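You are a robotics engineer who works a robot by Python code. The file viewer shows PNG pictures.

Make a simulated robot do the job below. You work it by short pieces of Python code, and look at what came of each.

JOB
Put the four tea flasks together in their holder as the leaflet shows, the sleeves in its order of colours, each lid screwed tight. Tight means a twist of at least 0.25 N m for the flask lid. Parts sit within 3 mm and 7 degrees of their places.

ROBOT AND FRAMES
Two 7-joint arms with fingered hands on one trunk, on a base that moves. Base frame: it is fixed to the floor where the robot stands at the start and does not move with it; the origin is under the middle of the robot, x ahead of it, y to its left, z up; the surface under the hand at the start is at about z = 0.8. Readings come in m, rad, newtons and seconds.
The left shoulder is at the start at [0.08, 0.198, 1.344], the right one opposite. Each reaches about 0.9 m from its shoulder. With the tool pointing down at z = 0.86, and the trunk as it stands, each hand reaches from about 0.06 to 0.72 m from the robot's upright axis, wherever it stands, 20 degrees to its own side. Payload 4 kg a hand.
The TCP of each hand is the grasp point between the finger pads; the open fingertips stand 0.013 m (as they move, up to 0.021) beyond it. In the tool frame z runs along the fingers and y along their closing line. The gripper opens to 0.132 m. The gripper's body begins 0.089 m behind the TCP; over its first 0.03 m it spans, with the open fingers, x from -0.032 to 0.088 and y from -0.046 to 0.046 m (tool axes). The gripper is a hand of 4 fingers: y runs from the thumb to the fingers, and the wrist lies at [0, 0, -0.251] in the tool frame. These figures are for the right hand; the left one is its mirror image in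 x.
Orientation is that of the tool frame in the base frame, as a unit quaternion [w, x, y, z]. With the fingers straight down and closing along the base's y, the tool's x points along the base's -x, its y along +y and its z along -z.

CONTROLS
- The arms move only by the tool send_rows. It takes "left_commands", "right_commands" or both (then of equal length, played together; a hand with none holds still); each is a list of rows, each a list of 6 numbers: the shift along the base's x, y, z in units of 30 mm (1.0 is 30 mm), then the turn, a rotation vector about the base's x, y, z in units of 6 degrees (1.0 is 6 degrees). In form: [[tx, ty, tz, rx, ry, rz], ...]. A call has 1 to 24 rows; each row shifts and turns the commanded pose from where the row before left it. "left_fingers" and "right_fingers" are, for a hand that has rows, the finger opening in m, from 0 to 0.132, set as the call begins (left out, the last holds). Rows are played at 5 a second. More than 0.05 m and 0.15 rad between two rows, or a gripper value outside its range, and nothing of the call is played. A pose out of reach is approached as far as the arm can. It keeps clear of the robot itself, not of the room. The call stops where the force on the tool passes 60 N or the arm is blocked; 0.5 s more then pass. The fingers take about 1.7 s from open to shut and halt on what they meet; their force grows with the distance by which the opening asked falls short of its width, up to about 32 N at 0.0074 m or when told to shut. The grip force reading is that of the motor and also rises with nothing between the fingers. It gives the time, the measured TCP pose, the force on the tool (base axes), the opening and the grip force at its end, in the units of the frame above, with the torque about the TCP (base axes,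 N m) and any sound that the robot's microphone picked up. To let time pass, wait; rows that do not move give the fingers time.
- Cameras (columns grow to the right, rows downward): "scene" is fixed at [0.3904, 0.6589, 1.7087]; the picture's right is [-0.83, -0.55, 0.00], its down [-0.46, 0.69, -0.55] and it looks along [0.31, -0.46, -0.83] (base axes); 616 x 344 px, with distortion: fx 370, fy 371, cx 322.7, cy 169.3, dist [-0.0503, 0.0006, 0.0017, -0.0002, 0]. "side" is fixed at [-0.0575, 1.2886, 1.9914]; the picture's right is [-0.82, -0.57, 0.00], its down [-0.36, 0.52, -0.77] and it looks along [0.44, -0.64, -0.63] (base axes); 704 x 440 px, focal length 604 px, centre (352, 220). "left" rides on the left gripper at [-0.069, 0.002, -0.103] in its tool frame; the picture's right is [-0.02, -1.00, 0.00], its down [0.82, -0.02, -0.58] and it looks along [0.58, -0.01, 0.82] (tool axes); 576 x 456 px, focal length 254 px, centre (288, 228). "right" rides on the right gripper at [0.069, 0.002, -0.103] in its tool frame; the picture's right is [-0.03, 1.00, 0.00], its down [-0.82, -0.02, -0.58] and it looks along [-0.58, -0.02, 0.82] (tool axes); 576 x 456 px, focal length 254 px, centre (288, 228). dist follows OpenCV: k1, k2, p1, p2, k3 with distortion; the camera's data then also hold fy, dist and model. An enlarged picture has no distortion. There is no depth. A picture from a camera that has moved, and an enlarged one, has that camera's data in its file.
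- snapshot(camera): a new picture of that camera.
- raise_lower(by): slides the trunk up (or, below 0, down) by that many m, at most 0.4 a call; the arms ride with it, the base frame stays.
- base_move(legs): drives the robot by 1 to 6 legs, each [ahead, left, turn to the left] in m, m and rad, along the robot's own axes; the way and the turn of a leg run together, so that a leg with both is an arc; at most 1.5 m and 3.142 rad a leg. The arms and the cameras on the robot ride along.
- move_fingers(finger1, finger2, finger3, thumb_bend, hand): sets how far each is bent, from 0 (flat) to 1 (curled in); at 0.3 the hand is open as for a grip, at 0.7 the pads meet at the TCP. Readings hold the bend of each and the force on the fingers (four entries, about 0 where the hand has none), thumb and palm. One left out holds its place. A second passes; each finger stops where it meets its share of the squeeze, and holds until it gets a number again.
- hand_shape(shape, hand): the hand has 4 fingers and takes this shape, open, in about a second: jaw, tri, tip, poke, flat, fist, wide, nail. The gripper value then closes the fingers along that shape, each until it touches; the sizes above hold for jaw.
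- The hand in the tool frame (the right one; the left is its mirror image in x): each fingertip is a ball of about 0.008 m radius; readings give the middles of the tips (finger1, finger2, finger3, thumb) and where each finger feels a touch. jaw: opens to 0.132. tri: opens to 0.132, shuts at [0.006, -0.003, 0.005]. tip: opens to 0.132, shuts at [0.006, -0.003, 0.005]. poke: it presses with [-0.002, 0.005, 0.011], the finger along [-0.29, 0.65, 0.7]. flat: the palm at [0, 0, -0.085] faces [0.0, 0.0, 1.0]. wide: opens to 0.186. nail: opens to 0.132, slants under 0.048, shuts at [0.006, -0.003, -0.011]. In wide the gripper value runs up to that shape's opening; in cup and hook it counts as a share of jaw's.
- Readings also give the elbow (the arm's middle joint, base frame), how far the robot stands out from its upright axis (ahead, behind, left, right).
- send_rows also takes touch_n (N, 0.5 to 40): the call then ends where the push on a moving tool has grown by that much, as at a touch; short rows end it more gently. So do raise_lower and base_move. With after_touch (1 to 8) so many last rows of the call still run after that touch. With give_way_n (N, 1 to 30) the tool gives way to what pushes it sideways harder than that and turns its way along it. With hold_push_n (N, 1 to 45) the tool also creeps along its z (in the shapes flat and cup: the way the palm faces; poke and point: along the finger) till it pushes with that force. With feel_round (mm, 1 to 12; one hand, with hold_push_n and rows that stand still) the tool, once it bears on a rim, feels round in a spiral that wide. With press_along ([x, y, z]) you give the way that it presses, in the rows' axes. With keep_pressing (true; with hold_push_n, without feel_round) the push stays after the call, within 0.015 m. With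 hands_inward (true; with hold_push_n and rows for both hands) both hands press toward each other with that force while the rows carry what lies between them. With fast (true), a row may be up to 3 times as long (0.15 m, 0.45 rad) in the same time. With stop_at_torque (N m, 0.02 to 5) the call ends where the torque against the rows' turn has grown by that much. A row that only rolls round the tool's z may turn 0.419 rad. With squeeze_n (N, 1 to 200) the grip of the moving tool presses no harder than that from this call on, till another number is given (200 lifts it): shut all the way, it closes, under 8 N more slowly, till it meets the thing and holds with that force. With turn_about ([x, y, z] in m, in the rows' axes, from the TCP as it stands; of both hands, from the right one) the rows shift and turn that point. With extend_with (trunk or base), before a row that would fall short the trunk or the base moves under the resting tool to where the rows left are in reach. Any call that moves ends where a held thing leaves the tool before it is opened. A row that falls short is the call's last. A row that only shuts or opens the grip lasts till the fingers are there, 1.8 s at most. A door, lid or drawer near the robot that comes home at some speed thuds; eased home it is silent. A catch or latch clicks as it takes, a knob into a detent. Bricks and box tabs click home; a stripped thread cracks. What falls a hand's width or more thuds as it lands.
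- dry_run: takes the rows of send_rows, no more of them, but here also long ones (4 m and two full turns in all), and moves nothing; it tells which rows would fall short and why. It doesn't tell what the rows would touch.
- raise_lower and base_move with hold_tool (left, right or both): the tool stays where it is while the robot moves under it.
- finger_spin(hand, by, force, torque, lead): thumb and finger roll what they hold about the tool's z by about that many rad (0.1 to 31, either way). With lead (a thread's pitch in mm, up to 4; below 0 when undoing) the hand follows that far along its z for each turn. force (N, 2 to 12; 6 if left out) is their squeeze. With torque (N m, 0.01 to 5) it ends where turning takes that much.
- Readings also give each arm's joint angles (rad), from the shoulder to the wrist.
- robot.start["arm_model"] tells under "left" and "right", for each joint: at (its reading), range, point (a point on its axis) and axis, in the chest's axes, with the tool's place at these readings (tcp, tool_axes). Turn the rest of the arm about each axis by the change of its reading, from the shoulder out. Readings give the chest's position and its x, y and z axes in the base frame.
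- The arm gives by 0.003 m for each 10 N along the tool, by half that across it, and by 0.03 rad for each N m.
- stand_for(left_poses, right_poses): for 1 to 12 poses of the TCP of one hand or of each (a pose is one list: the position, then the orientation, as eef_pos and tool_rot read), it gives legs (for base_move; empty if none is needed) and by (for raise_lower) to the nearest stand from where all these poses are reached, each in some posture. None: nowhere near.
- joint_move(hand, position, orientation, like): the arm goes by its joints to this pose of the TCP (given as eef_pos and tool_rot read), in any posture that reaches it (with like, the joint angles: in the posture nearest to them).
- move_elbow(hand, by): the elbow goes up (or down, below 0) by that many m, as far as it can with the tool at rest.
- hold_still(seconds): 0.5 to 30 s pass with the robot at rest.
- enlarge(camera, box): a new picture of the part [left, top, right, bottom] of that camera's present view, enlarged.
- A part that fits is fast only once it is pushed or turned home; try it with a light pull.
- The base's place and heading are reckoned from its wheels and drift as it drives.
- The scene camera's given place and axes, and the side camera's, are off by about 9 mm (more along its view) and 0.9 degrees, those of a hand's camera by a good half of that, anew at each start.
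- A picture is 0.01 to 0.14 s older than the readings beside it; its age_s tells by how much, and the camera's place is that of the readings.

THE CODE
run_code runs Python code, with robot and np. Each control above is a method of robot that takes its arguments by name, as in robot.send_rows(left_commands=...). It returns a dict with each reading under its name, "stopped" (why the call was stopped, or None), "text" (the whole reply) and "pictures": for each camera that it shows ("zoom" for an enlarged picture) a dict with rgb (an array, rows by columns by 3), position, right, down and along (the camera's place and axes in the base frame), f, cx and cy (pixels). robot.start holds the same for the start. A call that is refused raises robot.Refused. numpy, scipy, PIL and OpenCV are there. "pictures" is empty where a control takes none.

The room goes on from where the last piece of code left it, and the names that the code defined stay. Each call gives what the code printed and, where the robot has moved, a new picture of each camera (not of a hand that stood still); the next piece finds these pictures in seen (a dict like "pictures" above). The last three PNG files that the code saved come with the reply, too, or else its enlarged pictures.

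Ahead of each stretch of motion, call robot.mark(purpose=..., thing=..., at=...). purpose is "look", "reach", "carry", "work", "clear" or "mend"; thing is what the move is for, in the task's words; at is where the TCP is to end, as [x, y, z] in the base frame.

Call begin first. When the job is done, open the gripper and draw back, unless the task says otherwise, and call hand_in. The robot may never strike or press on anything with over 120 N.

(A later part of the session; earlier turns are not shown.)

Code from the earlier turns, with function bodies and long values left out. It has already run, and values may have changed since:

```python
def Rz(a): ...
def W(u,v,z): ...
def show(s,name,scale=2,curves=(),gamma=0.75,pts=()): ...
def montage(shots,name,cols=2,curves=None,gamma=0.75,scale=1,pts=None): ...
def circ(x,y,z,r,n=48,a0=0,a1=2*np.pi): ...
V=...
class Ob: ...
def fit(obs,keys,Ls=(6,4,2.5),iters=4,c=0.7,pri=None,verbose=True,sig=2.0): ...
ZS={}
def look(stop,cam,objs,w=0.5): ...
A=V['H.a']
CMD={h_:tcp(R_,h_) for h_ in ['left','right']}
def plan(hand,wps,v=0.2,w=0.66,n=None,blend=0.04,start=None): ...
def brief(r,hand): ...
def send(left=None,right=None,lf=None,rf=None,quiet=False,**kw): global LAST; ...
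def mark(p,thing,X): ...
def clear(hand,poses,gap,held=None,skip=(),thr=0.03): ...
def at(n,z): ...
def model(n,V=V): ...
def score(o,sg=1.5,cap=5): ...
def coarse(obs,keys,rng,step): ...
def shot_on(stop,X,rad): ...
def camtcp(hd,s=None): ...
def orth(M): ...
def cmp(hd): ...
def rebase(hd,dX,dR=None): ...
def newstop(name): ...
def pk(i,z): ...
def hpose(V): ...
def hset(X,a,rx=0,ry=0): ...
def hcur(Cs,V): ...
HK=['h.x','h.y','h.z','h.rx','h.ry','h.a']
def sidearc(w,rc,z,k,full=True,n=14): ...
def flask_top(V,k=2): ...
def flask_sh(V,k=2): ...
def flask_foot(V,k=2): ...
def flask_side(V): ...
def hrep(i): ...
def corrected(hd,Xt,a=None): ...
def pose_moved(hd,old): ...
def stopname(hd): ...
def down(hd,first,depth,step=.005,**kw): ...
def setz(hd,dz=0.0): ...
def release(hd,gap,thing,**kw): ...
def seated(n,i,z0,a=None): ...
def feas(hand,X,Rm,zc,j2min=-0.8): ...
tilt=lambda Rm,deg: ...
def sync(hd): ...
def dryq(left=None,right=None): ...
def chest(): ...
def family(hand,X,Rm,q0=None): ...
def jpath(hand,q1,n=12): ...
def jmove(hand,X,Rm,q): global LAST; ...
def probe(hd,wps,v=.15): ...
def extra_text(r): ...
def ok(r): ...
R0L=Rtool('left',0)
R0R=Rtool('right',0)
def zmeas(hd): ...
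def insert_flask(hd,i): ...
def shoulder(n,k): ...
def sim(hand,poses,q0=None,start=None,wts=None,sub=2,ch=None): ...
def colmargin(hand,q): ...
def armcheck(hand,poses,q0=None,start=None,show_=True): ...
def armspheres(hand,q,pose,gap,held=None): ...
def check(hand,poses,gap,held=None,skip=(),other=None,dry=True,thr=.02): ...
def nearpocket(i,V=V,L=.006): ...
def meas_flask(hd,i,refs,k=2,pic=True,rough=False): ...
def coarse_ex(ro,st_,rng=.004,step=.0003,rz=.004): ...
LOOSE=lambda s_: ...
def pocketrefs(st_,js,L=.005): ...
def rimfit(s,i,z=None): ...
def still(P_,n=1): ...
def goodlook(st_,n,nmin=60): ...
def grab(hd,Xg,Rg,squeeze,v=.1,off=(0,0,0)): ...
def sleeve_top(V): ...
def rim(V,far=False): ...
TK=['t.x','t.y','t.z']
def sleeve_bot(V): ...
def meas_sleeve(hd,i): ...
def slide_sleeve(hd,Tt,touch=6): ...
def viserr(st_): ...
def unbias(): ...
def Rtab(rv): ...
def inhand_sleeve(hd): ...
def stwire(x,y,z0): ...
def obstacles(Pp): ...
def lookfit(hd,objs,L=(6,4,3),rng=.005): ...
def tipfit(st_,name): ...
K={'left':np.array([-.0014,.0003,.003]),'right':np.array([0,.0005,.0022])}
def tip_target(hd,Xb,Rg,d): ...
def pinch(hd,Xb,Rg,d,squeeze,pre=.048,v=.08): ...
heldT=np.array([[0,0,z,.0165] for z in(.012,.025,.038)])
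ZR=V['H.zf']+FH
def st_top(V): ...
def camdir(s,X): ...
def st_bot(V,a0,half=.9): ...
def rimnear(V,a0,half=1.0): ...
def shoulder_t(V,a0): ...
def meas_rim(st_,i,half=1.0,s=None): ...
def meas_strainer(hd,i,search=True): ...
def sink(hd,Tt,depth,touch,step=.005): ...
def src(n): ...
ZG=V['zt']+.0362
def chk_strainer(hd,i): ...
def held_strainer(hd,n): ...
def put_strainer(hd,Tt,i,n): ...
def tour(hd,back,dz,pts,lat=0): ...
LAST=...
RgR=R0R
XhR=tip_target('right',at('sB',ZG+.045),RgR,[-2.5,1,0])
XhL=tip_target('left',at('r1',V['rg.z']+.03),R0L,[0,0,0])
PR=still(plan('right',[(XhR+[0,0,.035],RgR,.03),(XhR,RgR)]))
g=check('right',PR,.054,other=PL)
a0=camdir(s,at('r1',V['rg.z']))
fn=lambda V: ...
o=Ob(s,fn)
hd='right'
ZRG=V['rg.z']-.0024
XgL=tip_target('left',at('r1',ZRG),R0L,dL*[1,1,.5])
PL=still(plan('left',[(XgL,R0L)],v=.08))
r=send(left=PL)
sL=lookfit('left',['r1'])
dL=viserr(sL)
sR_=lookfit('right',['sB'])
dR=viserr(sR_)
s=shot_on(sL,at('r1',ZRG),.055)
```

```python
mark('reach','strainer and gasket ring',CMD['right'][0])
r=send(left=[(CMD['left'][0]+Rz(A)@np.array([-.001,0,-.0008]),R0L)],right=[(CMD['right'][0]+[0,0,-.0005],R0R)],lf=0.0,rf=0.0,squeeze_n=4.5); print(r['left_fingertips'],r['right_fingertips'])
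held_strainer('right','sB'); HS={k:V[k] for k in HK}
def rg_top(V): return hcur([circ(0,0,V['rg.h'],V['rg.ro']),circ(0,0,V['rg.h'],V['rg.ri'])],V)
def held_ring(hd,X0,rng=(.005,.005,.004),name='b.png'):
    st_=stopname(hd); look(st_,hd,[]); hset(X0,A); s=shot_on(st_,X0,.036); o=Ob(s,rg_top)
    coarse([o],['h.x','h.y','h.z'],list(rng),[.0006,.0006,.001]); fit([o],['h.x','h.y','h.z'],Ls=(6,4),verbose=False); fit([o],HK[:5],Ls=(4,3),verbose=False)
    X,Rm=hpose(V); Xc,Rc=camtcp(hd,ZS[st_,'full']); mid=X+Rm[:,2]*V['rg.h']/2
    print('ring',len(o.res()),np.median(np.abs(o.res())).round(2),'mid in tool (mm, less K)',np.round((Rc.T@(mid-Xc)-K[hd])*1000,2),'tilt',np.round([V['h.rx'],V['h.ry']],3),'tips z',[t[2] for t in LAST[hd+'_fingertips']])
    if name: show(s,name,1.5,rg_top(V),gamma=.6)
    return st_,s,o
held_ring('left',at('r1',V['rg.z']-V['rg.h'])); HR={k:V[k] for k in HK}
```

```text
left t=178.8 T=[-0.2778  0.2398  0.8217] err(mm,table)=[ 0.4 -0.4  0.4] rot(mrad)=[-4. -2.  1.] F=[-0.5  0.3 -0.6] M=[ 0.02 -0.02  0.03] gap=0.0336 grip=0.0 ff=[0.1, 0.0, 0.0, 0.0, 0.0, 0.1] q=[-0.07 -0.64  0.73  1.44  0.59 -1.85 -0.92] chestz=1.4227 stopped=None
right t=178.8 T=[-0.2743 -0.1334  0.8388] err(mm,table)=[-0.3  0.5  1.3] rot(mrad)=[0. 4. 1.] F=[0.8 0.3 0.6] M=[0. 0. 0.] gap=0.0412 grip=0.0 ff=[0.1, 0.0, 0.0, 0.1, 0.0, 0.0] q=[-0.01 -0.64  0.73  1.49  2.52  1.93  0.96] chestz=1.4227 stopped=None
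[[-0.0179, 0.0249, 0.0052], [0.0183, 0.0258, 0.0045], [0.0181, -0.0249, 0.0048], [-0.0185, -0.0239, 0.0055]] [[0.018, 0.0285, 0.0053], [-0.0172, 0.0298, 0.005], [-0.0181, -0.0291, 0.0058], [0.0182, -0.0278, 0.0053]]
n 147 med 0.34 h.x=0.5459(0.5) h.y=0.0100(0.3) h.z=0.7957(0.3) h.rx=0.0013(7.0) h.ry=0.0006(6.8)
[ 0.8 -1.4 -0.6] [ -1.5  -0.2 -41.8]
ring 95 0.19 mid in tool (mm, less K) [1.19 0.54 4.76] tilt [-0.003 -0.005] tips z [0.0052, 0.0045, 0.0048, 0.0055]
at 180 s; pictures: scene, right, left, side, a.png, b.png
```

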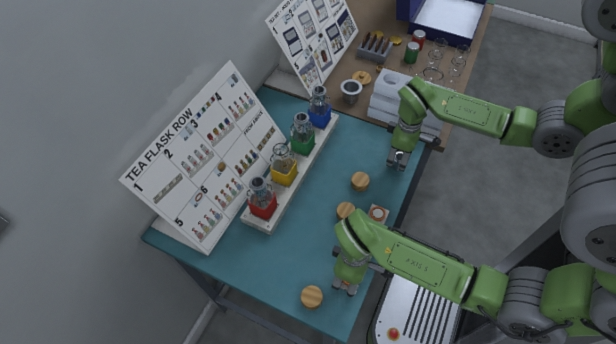

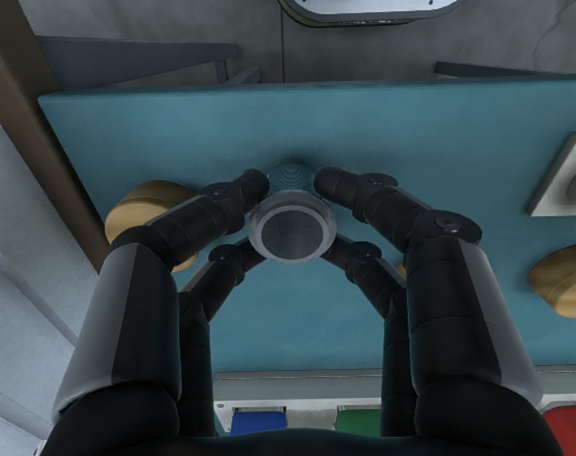

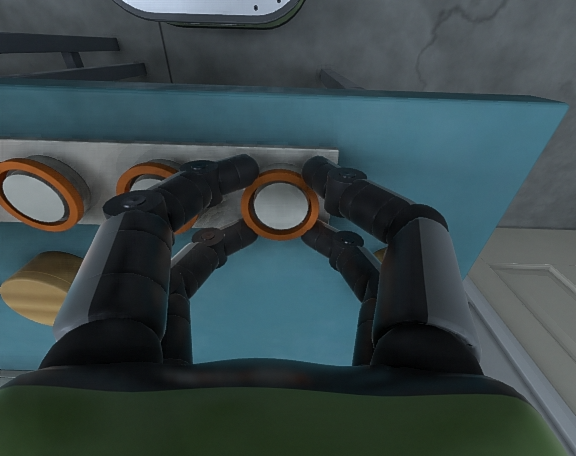

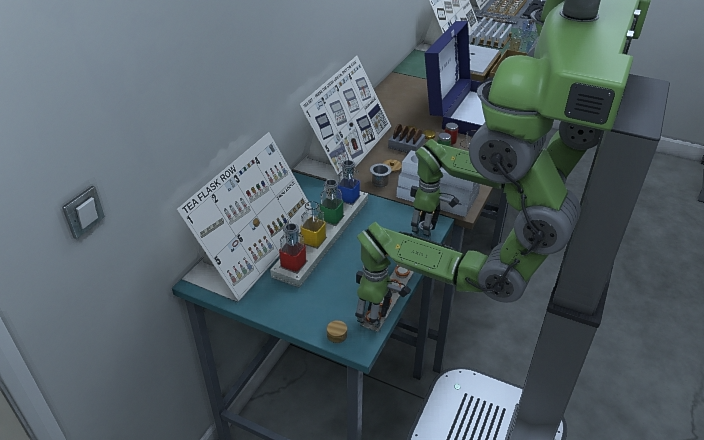

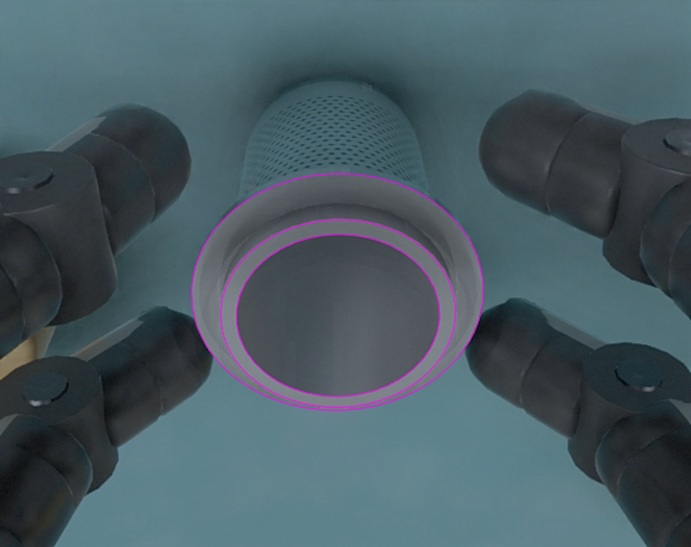

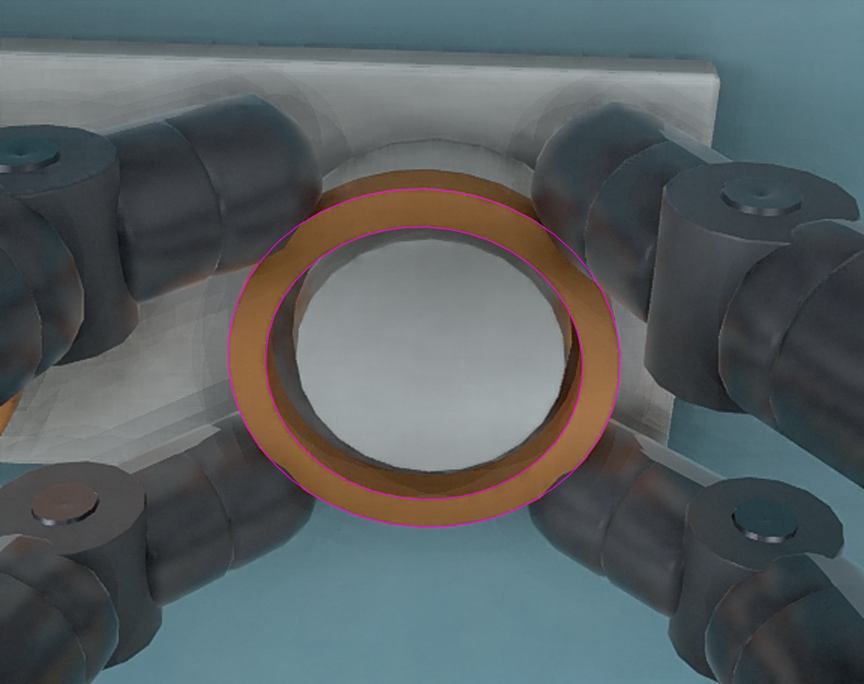

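```python
r=robot.hold_still(seconds=.5); LAST=r; brief(r,'left'); brief(r,'right'); extra_text(r); print(r['left_fingertips'],r['right_fingertips'])
held_ring('left',at('r1',V['rg.z']-V['rg.h'])); HR={k:V[k] for k in HK}
held_strainer('right','sB'); HS={k:V[k] for k in HK}
```

```text
left t=180.1 T=[-0.2776  0.2401  0.8213] err(mm,table)=[ 0.6 -0.1  0. ] rot(mrad)=[-4. -2.  1.] F=[-0.6  0.4 -0.4] M=[-0.01 -0.01 -0.02] gap=0.019 grip=4.2 ff=[5.1, 0.6, 5.0, 0.0, 1.2, 0.0] q=[-0.07 -0.64  0.73  1.44  0.59 -1.85 -0.92] chestz=1.4227 stopped=None
right t=180.1 T=[-0.2749 -0.1344  0.8383] err(mm,table)=[-0.9 -0.5  0.8] rot(mrad)=[0. 4. 1.] F=[0.7 0.3 0.2] M=[ 0.01 -0.    0.03] gap=0.0085 grip=4.7 ff=[2.2, 1.8, 2.0, 0.0, 1.5, 0.0] q=[-0.01 -0.64  0.73  1.49  2.52  1.93  0.96] chestz=1.4227 stopped=None
   >> left_touch: [[-0.0143, 0.0132, 0.0052], [0.0168, 0.0129, 0.0037], [0.0138, -0.0135, 0.005], [-0.0159, -0.011, 0.0048]] | right_touch: [[0.0125, 0.0095, 0.0054], [-0.0129, 0.012, 0.005], [-0.0133, -0.0056, 0.0056], [0.0135, -0.0087, 0.0026]]
[[-0.0174, 0.0168, 0.0051], [0.018, 0.0157, 0.0038], [0.0182, -0.0179, 0.0053], [-0.0185, -0.0141, 0.0038]] [[0.0179, 0.0137, 0.0046], [-0.0187, 0.0144, 0.0048], [-0.0172, -0.0098, 0.0057], [0.0179, -0.0119, 0.0052]]
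ring 85 0.18 mid in tool (mm, less K) [1.19 0.07 4.13] tilt [-0.016 -0.008] tips z [0.0051, 0.0038, 0.0053, 0.0038]
n 144 med 0.34 h.x=0.5469(0.5) h.y=0.0118(0.3) h.z=0.7960(0.3) h.rx=-0.0068(6.8) h.ry=0.0060(7.3)
[ 2.1  0.2 -0.3] [ -0.2   1.5 -41.5]
at 180 s; pictures: scene, right, side, b.png, a.png
```

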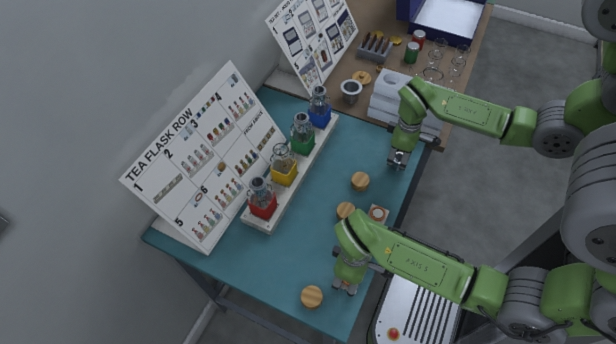

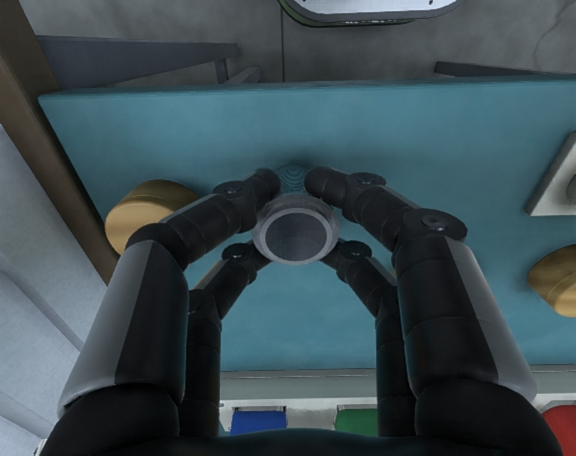

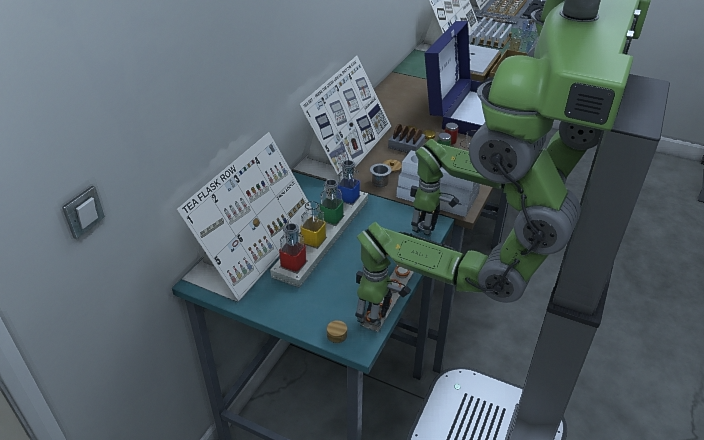

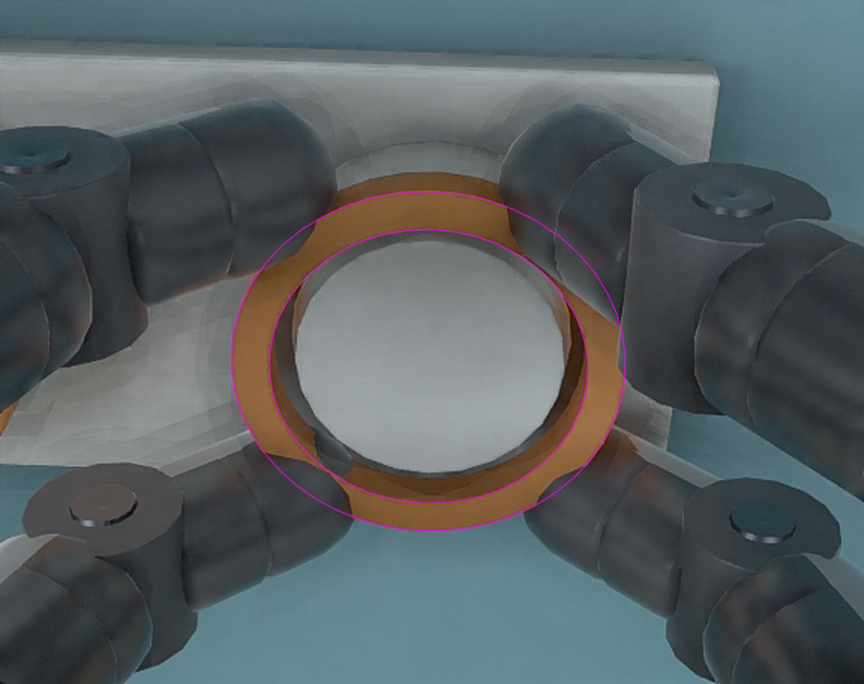

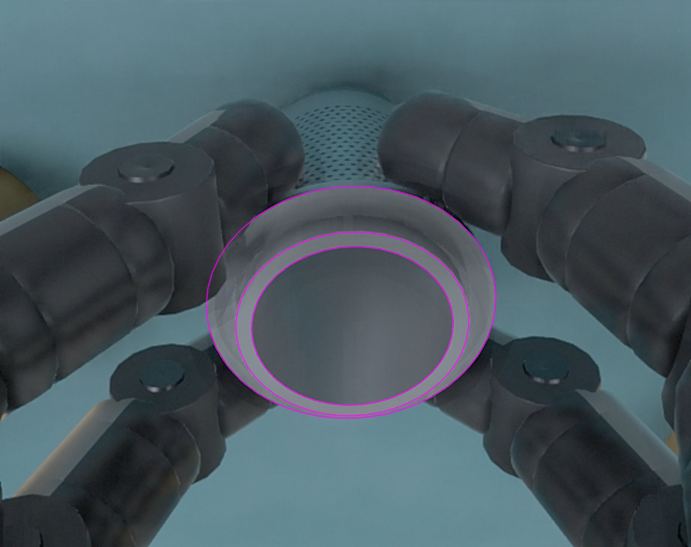

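```python
hd='right'; V.update(HS); X,Rm=hpose(V); Xc,Rc=CMD[hd]; offS=Xc-X
hv=pk(2,ZR+.010)+offS+Rz(A)@np.array([.002,-.001,0])
P_=still(plan(hd,[(Xc+Rz(A)@np.array([.0,.004,.06]),Rc,.05),(W(-.09,.005,1.025),Rc,.06),(hv+[0,0,.014],Rc,.014),(hv,Rc)],v=.21))
good=check(hd,P_,.01,held=heldT,skip=('sB','table')); print(good)
if good:
    mark('carry','strainer',hv); old=CMD[hd]; r=send(right=P_,left=[CMD['left']],lf=.0205); pose_moved(hd,old); print(r['left_fingertips'])
    Tt=meas_strainer(hd,2); HS={k:V[k] for k in HK+TK}
    held_ring('left',at('r1',V['rg.z']-V['rg.h'])); HR={k:V[k] for k in HK}
```

```text
clear right 13 rows {'f2': (-0.0035, 13)}
arm right: column 0.015 (row 1, end 0.181) ikerr 0.1 limit j6 0.35 elbow z 1.13 q [-0.35  0.62  0.48  0.64  2.39  2.16  1.17]
   arm-arm 0.191 (row 8)
dry: every row is in reach
True
left t=183.2 T=[-0.2776  0.24    0.8225] err(mm,table)=[ 0.6 -0.2  1.2] rot(mrad)=[-4. -2.  1.] F=[-0.8 -0.3 -0.1] M=[-0.01  0.05  0.02] gap=0.0195 grip=0.1 ff=[2.0, 0.3, 2.1, 0.0, 0.6, 0.2] q=[-0.07 -0.64  0.73  1.44  0.59 -1.85 -0.92] chestz=1.4228 stopped=None
right t=183.2 T=[0.0015 0.0566 1.0063] err(mm,table)=[-0.7  1.9  1.1] rot(mrad)=[0. 2. 1.] F=[ 0.4 -0.7  0.1] M=[-0.01  0.   -0.01] gap=0.0092 grip=4.2 ff=[5.7, 3.5, 5.1, 0.0, 3.3, 0.0] q=[-0.34  0.6   0.48  0.7   2.36  2.21  1.14] chestz=1.4228 stopped=None
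   >> left_touch: [[-0.0138, 0.0143, 0.0053], [0.0166, 0.0132, 0.0044], [0.0141, -0.0148, 0.0045], [-0.0157, -0.0119, 0.0058]] | right_touch: [[0.0136, 0.0097, 0.0043], [-0.0131, 0.011, 0.0037], [-0.0142, -0.0048, 0.0046], [0.0125, -0.0081, 0.0012]]
[[-0.0171, 0.0181, 0.0049], [0.018, 0.0157, 0.0038], [0.0184, -0.0194, 0.0049], [-0.0182, -0.0147, 0.0052]]
rim [(62, np.float64(0.31)), (20, np.float64(0.42))] vs nominal [ 1.7  0.3 -0.4] sd [0.26 0.09 0.8 ]
top only [-0.56 -0.94 11.45] [-0.051  0.02 ]
strainer [(144, np.float64(0.44)), (18, np.float64(0.18))] bottom vs rim [-0.37 -0.94 11.36] tilt [-0.051  0.018]
ring 89 0.24 mid in tool (mm, less K) [1.07 0.21 4.4 ] tilt [-0.002  0.007] tips z [0.0049, 0.0038, 0.0049, 0.0052]
at 183 s; pictures: scene, right, side, a.png, b.png
```

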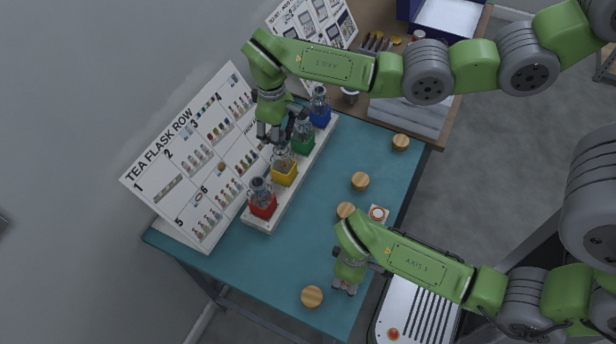

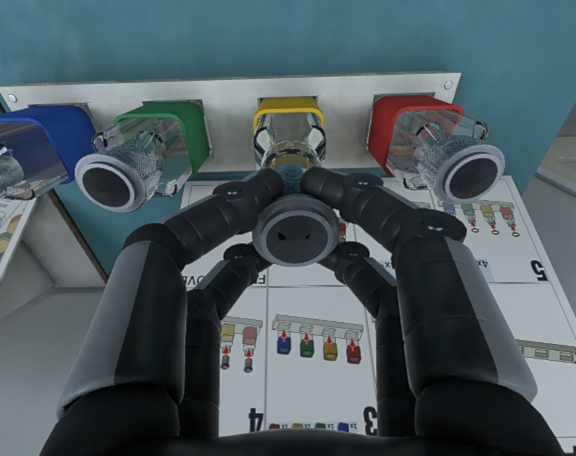

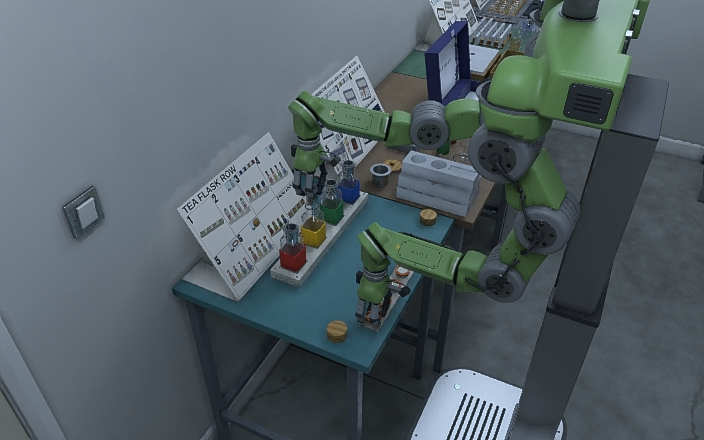

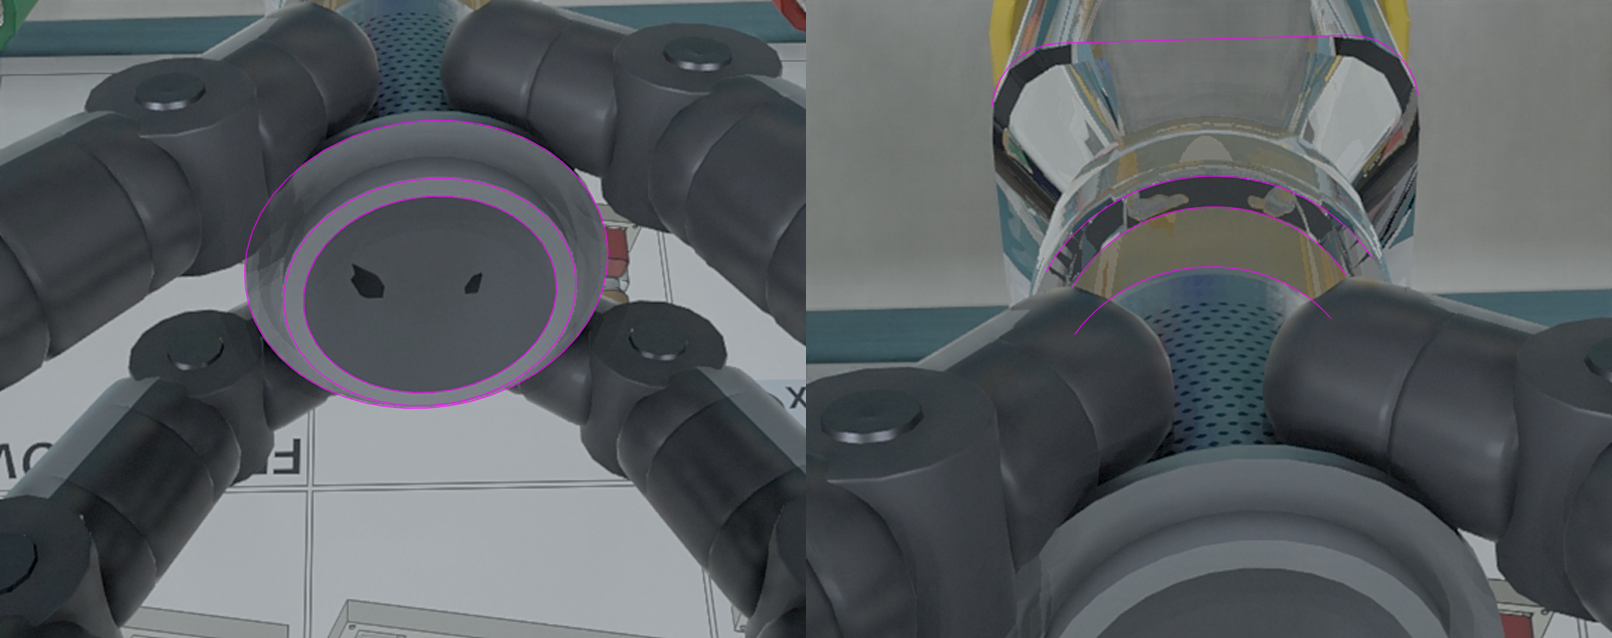

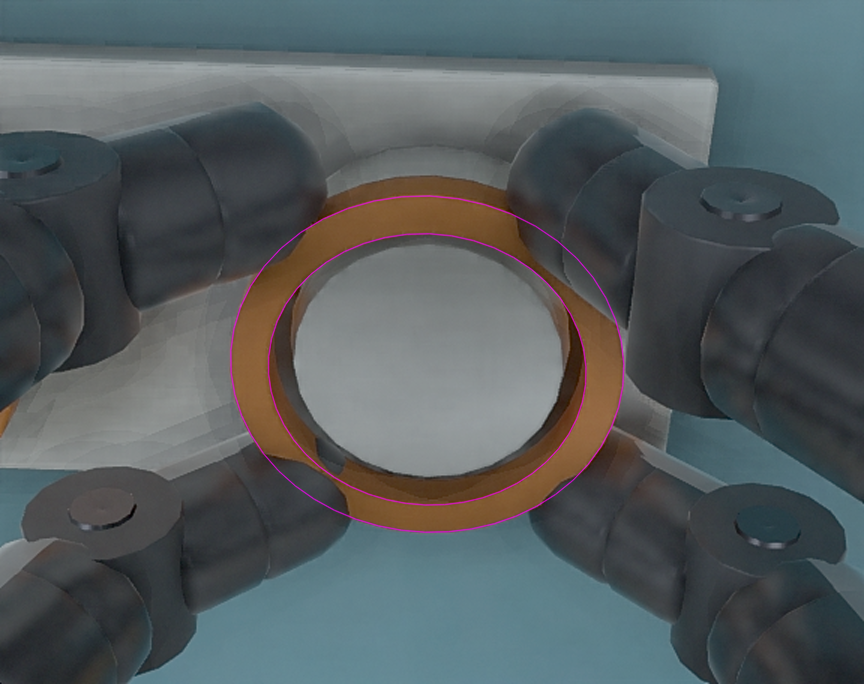

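```python
V.update(HS); put_strainer('right',Tt,2,'sB'); brief(LAST,'left'); print(LAST['left_fingertips'])
```

```text
clear right 3 rows {'f2': (-0.0079, 3)}
arm right: column 0.174 (row 1, end 0.177) ikerr 0.2 limit j5 0.37 elbow z 1.22 q [-0.32  0.58  0.38  0.73  2.5   2.05  1.22]
   arm-arm 0.193 (row 3)
dry: every row is in reach
right t=185.8 T=[0.003  0.0536 0.973 ] err(mm,table)=[ 1.2 -0.1  2.8] rot(mrad)=[0. 2. 3.] F=[ 0.1 -0.9  1. ] M=[-0.01  0.04  0.  ] gap=0.0083 grip=3.9 ff=[6.3, 3.8, 5.5, 0.0, 4.8, 0.1] q=[-0.32  0.57  0.4   0.74  2.48  2.08  1.2 ] chestz=1.4229 stopped=stopped in row 8 (right hand): the force on the tool changed by as much as was asked; the commanded pose now lies on the row's line, as far along as the tool got
   >> left_touch: [[-0.0136, 0.0146, 0.0046], [0.0161, 0.0119, 0.0038], [0.0137, -0.0149, 0.0069], [-0.015, -0.0121, 0.0051]] | right_touch: [[0.0137, 0.0087, 0.004], [-0.012, 0.0092, 0.0037], [-0.0143, -0.0057, 0.0049], [0.0144, -0.0104, 0.0054]] | stopped in row 8 (right hand): the force on the tool changed by as much as was asked; the commanded pose now lies on the row's line, as far along as the tool got
bottom below rim (mm) 22.4
   >> left_touch: [[-0.0144, 0.0143, 0.0046], [0.0161, 0.0123, 0.0036], [0.0138, -0.0157, 0.0052], [-0.0158, -0.0111, 0.005]]
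n 146 med 0.51 h.x=0.7922(0.6) h.y=0.2399(0.4) h.z=0.9096(0.4) h.rx=-0.0031(8.1) h.ry=0.0035(7.7)
vs nominal [ 2.5 -0.9  1.1]
left t=188.0 T=[-0.2776  0.2399  0.8225] err(mm,table)=[ 0.5 -0.3  1.2] rot(mrad)=[-4. -2.  1.] F=[ 0.2 -0.2 -0.1] M=[-0.01  0.01  0.03] gap=0.0193 grip=0.1 ff=[1.8, 0.8, 2.1, 0.1, 0.4, 0.0] q=[-0.07 -0.64  0.73  1.44  0.59 -1.85 -0.92] chestz=1.4228 stopped=None
[[-0.0176, 0.0179, 0.0054], [0.0185, 0.0152, 0.0049], [0.0177, -0.019, 0.006], [-0.0192, -0.0148, 0.0036]]
at 188 s; pictures: scene, right, side, a.png
```

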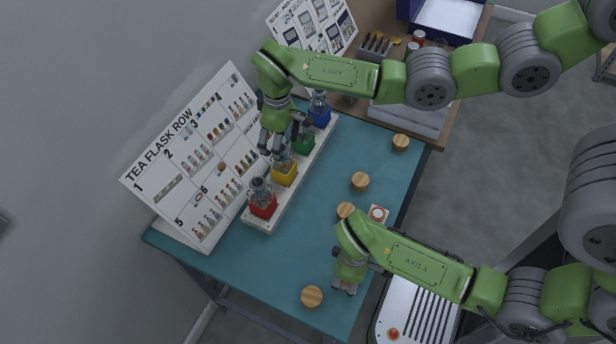

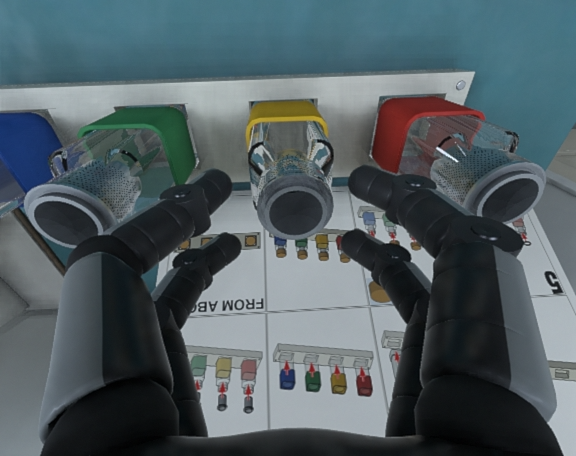

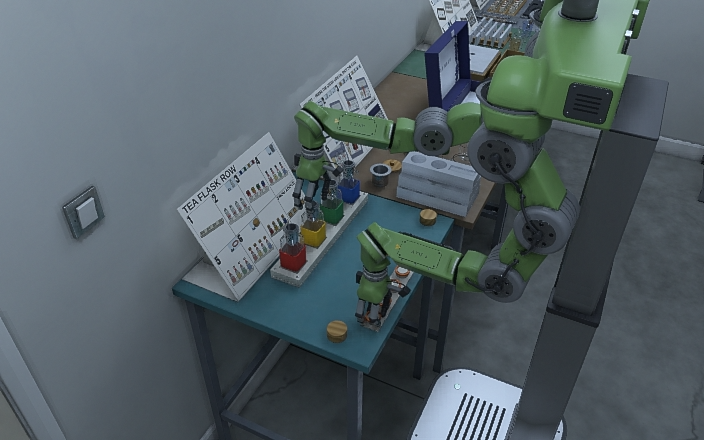

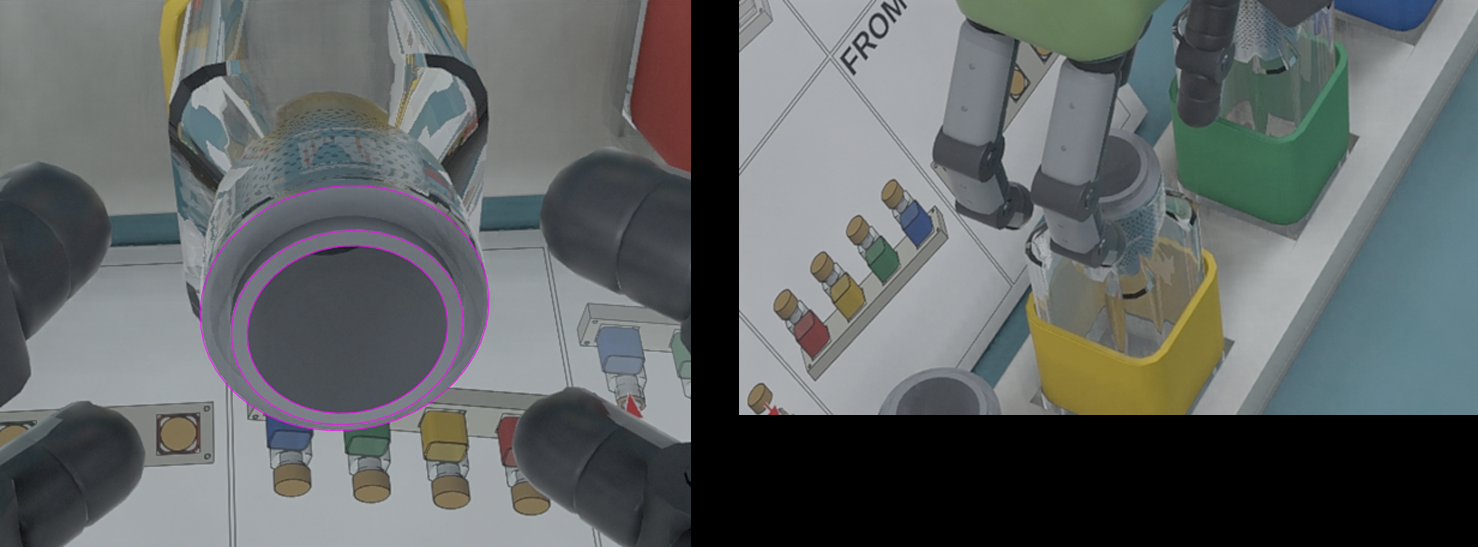

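```python
ZC=ZR+.0058; ZFL=ZR+.0021
held_ring('left',at('r1',V['rg.z']-V['rg.h']),name=None); X,Rm=hpose(V); Xc,Rc=CMD['left']; offS=Xc-X; print(offS)
hvL=pk(1,ZC+.007)+offS+Rz(A)@np.array([.001,0,0])
PL=plan('left',[(Xc+[0,0,.05],Rc,.025),(W(-.09,.2,.995),Rc,.06),(hvL+[0,0,.014],Rc,.014),(hvL,Rc)],v=.2)
PL=still([(Xc+[0,0,.006],Rc)]+PL)
XhR=tip_target('right',at('r4',V['rg.z']+.028),R0R,[-2,1,1])
PR=plan('right',[(CMD['right'][0]+[0,0,.035],R0R,.02),(W(-.13,-.01,.98),R0R,.06),(XhR+[0,0,.035],R0R,.03),(XhR,R0R)],n=len(PL)-2)
print(check('left',PL,.02,other=PR,skip=('r1','table')), check('right',PR,.046,other=PL,dry=False))
```

```text
ring 89 0.25 mid in tool (mm, less K) [0.85 0.07 4.36] tilt [ 0.004 -0.003] tips z [0.0054, 0.0049, 0.006, 0.0036]
[-0.0014  0.0001  0.0094]
clear left 13 rows {'r2': (0.0138, 1), 'sA': (-0.0024, 12), 'f1': (0.0005, 13)}
arm left: column 0.019 (row 1, end 0.157) ikerr 0.2 limit j2 0.46 elbow z 1.12 q [-0.16  0.42  0.64  0.67  0.74 -2.13 -0.68]
arm right: column 0.055 (row 6, end 0.085) ikerr 0.1 limit j6 0.41 elbow z 1.11 q [-0.63 -0.37  0.58  1.47  2.45  2.05  1.51]
   arm-arm 0.074 (row 10)
dry: every row is in reach
clear right 11 rows {'f2': (0.0095, 1), 'sB': (0.0068, 1), 'r3': (0.0195, 11), 'r4': (0.0171, 11)}
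arm right: column 0.055 (row 6, end 0.085) ikerr 0.1 limit j6 0.41 elbow z 1.11 q [-0.63 -0.37  0.58  1.47  2.45  2.05  1.51]
arm left: column 0.019 (row 1, end 0.157) ikerr 0.2 limit j2 0.46 elbow z 1.12 q [-0.16  0.42  0.64  0.67  0.74 -2.13 -0.68]
   arm-arm 0.074 (row 10)
True True
at 188 s; pictures: scene, side, 701_zoom.png
```

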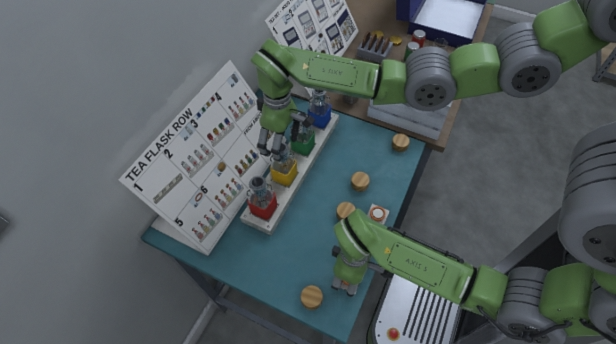

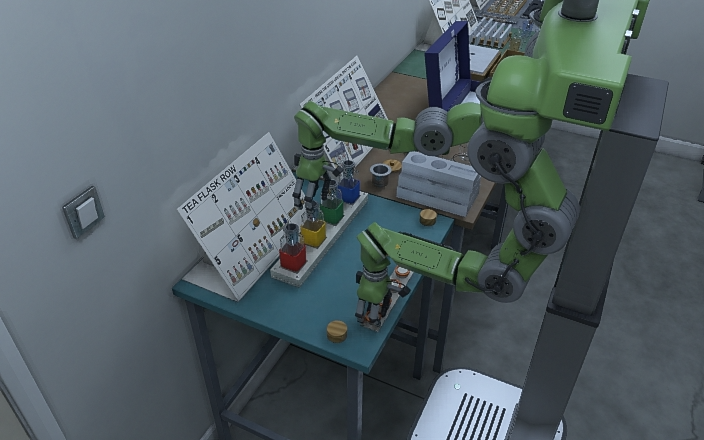

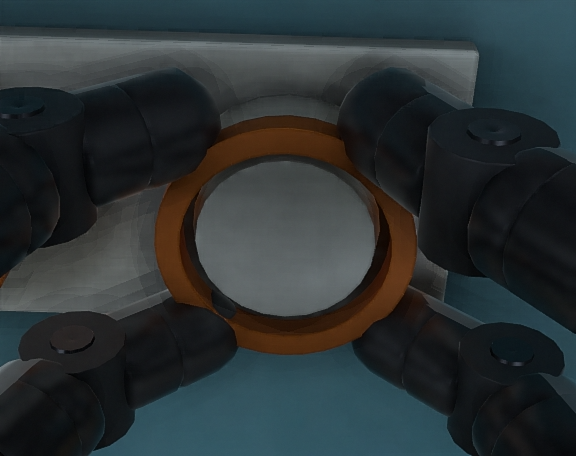

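```python
mark('carry','gasket ring',hvL); old=CMD['left']
r=send(left=[(Xc+[0,0,.006],Rc),(Xc+[0,0,.016],Rc),(Xc+[0,0,.026],Rc)],right=plan('right',[(CMD['right'][0]+[0,0,.03],R0R)],n=3),rf=.046); pose_moved('left',old); print(r['left_fingertips'])
held_ring('left',hpose(V)[0])
```

```text
left t=189.7 T=[-0.278   0.2391  0.8473] err(mm,table)=[ 0.2 -1.1  0. ] rot(mrad)=[-2. -2.  3.] F=[-0.2  0.6  0. ] M=[-0.02  0.03 -0.03] gap=0.0203 grip=0.0 ff=[1.7, 0.9, 1.9, 0.1, 0.7, 0.1] q=[-0.07 -0.69  0.79  1.49  0.64 -1.94 -0.87] chestz=1.4228 stopped=None
right t=189.7 T=[0.0009 0.0531 1.0025] err(mm,table)=[-0.9 -0.6  1. ] rot(mrad)=[2. 4. 1.] F=[ 0.3 -0.   0. ] M=[-0.   -0.03  0.04] gap=0.0461 grip=0.0 ff=[0.0, 0.1, 0.0, 0.0, 0.0, 0.1] q=[-0.34  0.59  0.47  0.71  2.37  2.2   1.13] chestz=1.4228 stopped=None
   >> left_touch: [[-0.0137, 0.0145, 0.0056], [0.0164, 0.0124, 0.004], [0.0133, -0.0145, 0.0052], [-0.016, -0.0116, 0.004]]
[[-0.0176, 0.0179, 0.0054], [0.0185, 0.0152, 0.0049], [0.0177, -0.019, 0.006], [-0.0192, -0.0148, 0.0036]]
ring 88 0.32 mid in tool (mm, less K) [0.98 0.19 4.13] tilt [0.002 0.013] tips z [0.0054, 0.0049, 0.006, 0.0036]
at 190 s; pictures: scene, right, left, side, b.png
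```

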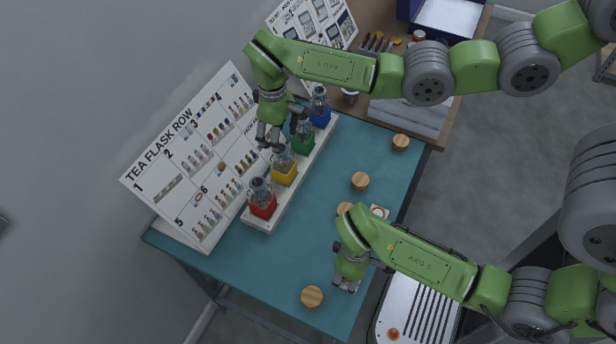

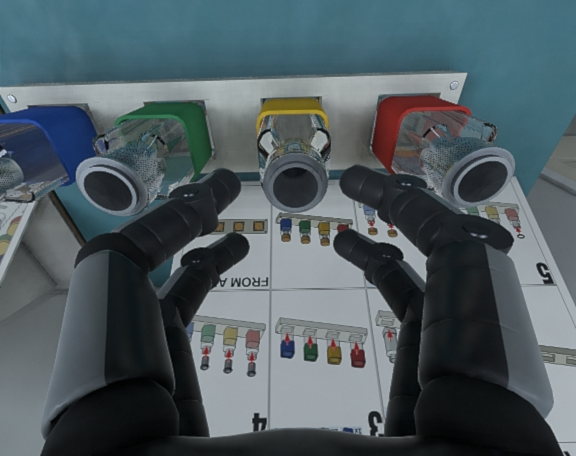

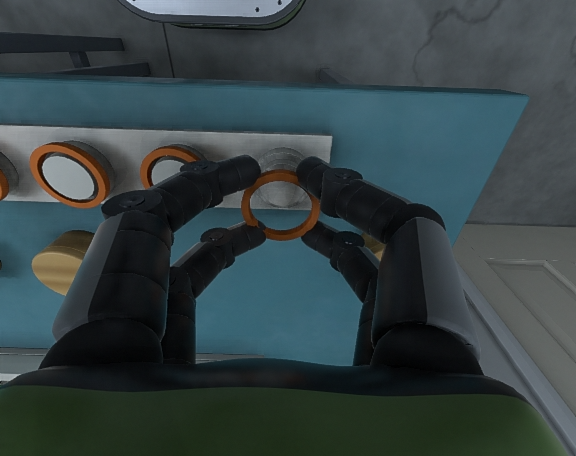

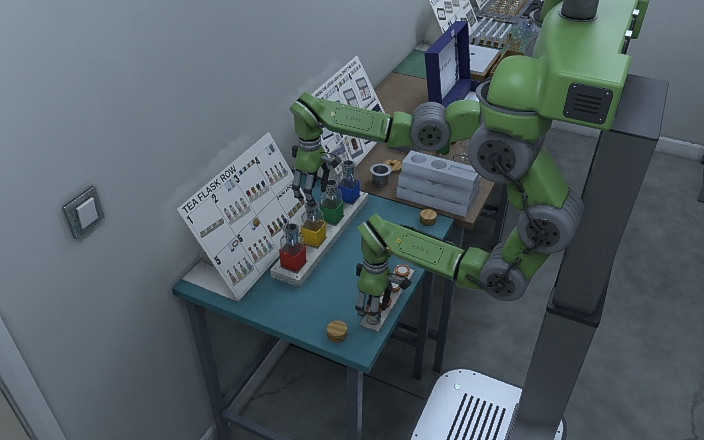

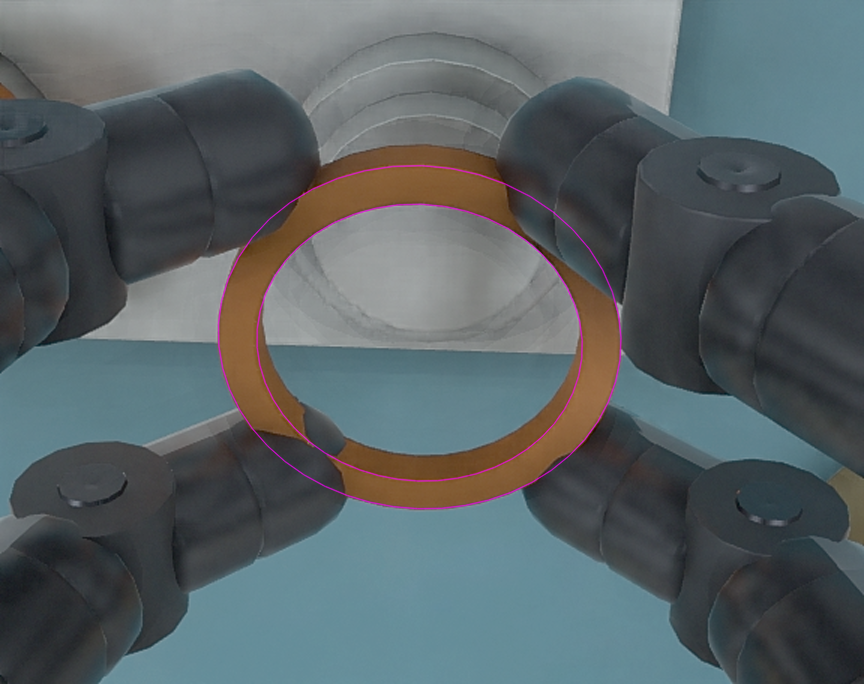

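```python
X,Rm=hpose(V); Xc,Rc=CMD['left']; offS=Xc-X
hvL=pk(1,ZC+.008)+offS+Rz(A)@np.array([.001,0,0])
PL=still(plan('left',[(W(-.09,.2,.995),Rc,.07),(hvL+[0,0,.014],Rc,.014),(hvL,Rc)],v=.2))
PR=plan('right',[(W(-.13,-.01,.98),R0R,.07),(XhR+[0,0,.035],R0R,.03),(XhR,R0R)],n=len(PL)-1)
g=check('left',PL,.02,other=PR,skip=('r1','table')); clear('right',PR,.046)
def collar(V): 
    c=[V['t.x'],V['t.y']]; z=V['t.z']
    return [circ(c[0],c[1],z+.0058,V['st.ri']),circ(c[0],c[1],z+.0058,.016),circ(c[0],c[1],z+.0021,V['st.rf'])]
if g:
    old=CMD['left']; r=send(left=PL,right=PR); pose_moved('left',old)
    st_,s,o=held_ring('left',hpose(V)[0],name=None); HR={k:V[k] for k in HK}
    V['t.x'],V['t.y'],V['t.z']=pk(1,ZR); s2=shot_on(st_,pk(1,ZR+.01),.036)
    montage([s2,s2],'a.png',2,[[],rg_top(V)+collar(V)],scale=1.6,gamma=.6)
```

```text
clear left 11 rows {'sA': (-0.0034, 10), 'f1': (0.0004, 11)}
arm left: column 0.021 (row 1, end 0.158) ikerr 0.2 limit j6 0.49 elbow z 1.13 q [-0.16  0.43  0.63  0.66  0.73 -2.13 -0.68]
arm right: column 0.057 (row 6, end 0.085) ikerr 0.1 limit j5 0.41 elbow z 1.11 q [-0.63 -0.37  0.57  1.47  2.45  2.05  1.51]
   arm-arm 0.069 (row 8)
dry: every row is in reach
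clear right 10 rows {'f2': (0.0193, 2), 'sB': (0.0152, 2), 'r3': (0.0195, 10), 'r4': (0.0171, 10), 'lB': (0.0285, 10)}
left t=192.4 T=[0.0016 0.1724 0.9776] err(mm,table)=[ 0.  -0.8  1.3] rot(mrad)=[-4. -2. -1.] F=[-0.4  0.3 -0.3] M=[ 0.    0.   -0.04] gap=0.0211 grip=0.1 ff=[1.4, 1.0, 1.6, 0.1, 0.5, 0.0] q=[-0.16  0.4   0.68  0.64  0.74 -2.13 -0.68] chestz=1.4214 stopped=None
right t=192.4 T=[-0.2779  0.0474  0.8511] err(mm,table)=[-1.1  0.3 -0.6] rot(mrad)=[2. 4. 1.] F=[-0.6  0.8  0.1] M=[0.01 0.02 0.04] gap=0.0461 grip=0.0 ff=[0.1, 0.1, 0.0, 0.0, 0.0, 0.0] q=[-0.63 -0.36  0.55  1.5   2.44  2.07  1.5 ] chestz=1.4214 stopped=None
   >> left_touch: [[-0.0137, 0.0135, 0.0054], [0.0161, 0.0115, 0.0039], [0.0137, -0.0153, 0.0046], [-0.0152, -0.0131, 0.0045]]
ring 85 0.19 mid in tool (mm, less K) [1.19 0.11 4.11] tilt [ 0.011 -0.006] tips z [0.0054, 0.0049, 0.0036, 0.0036]
at 192 s; pictures: scene, right, left, side, a.png
```

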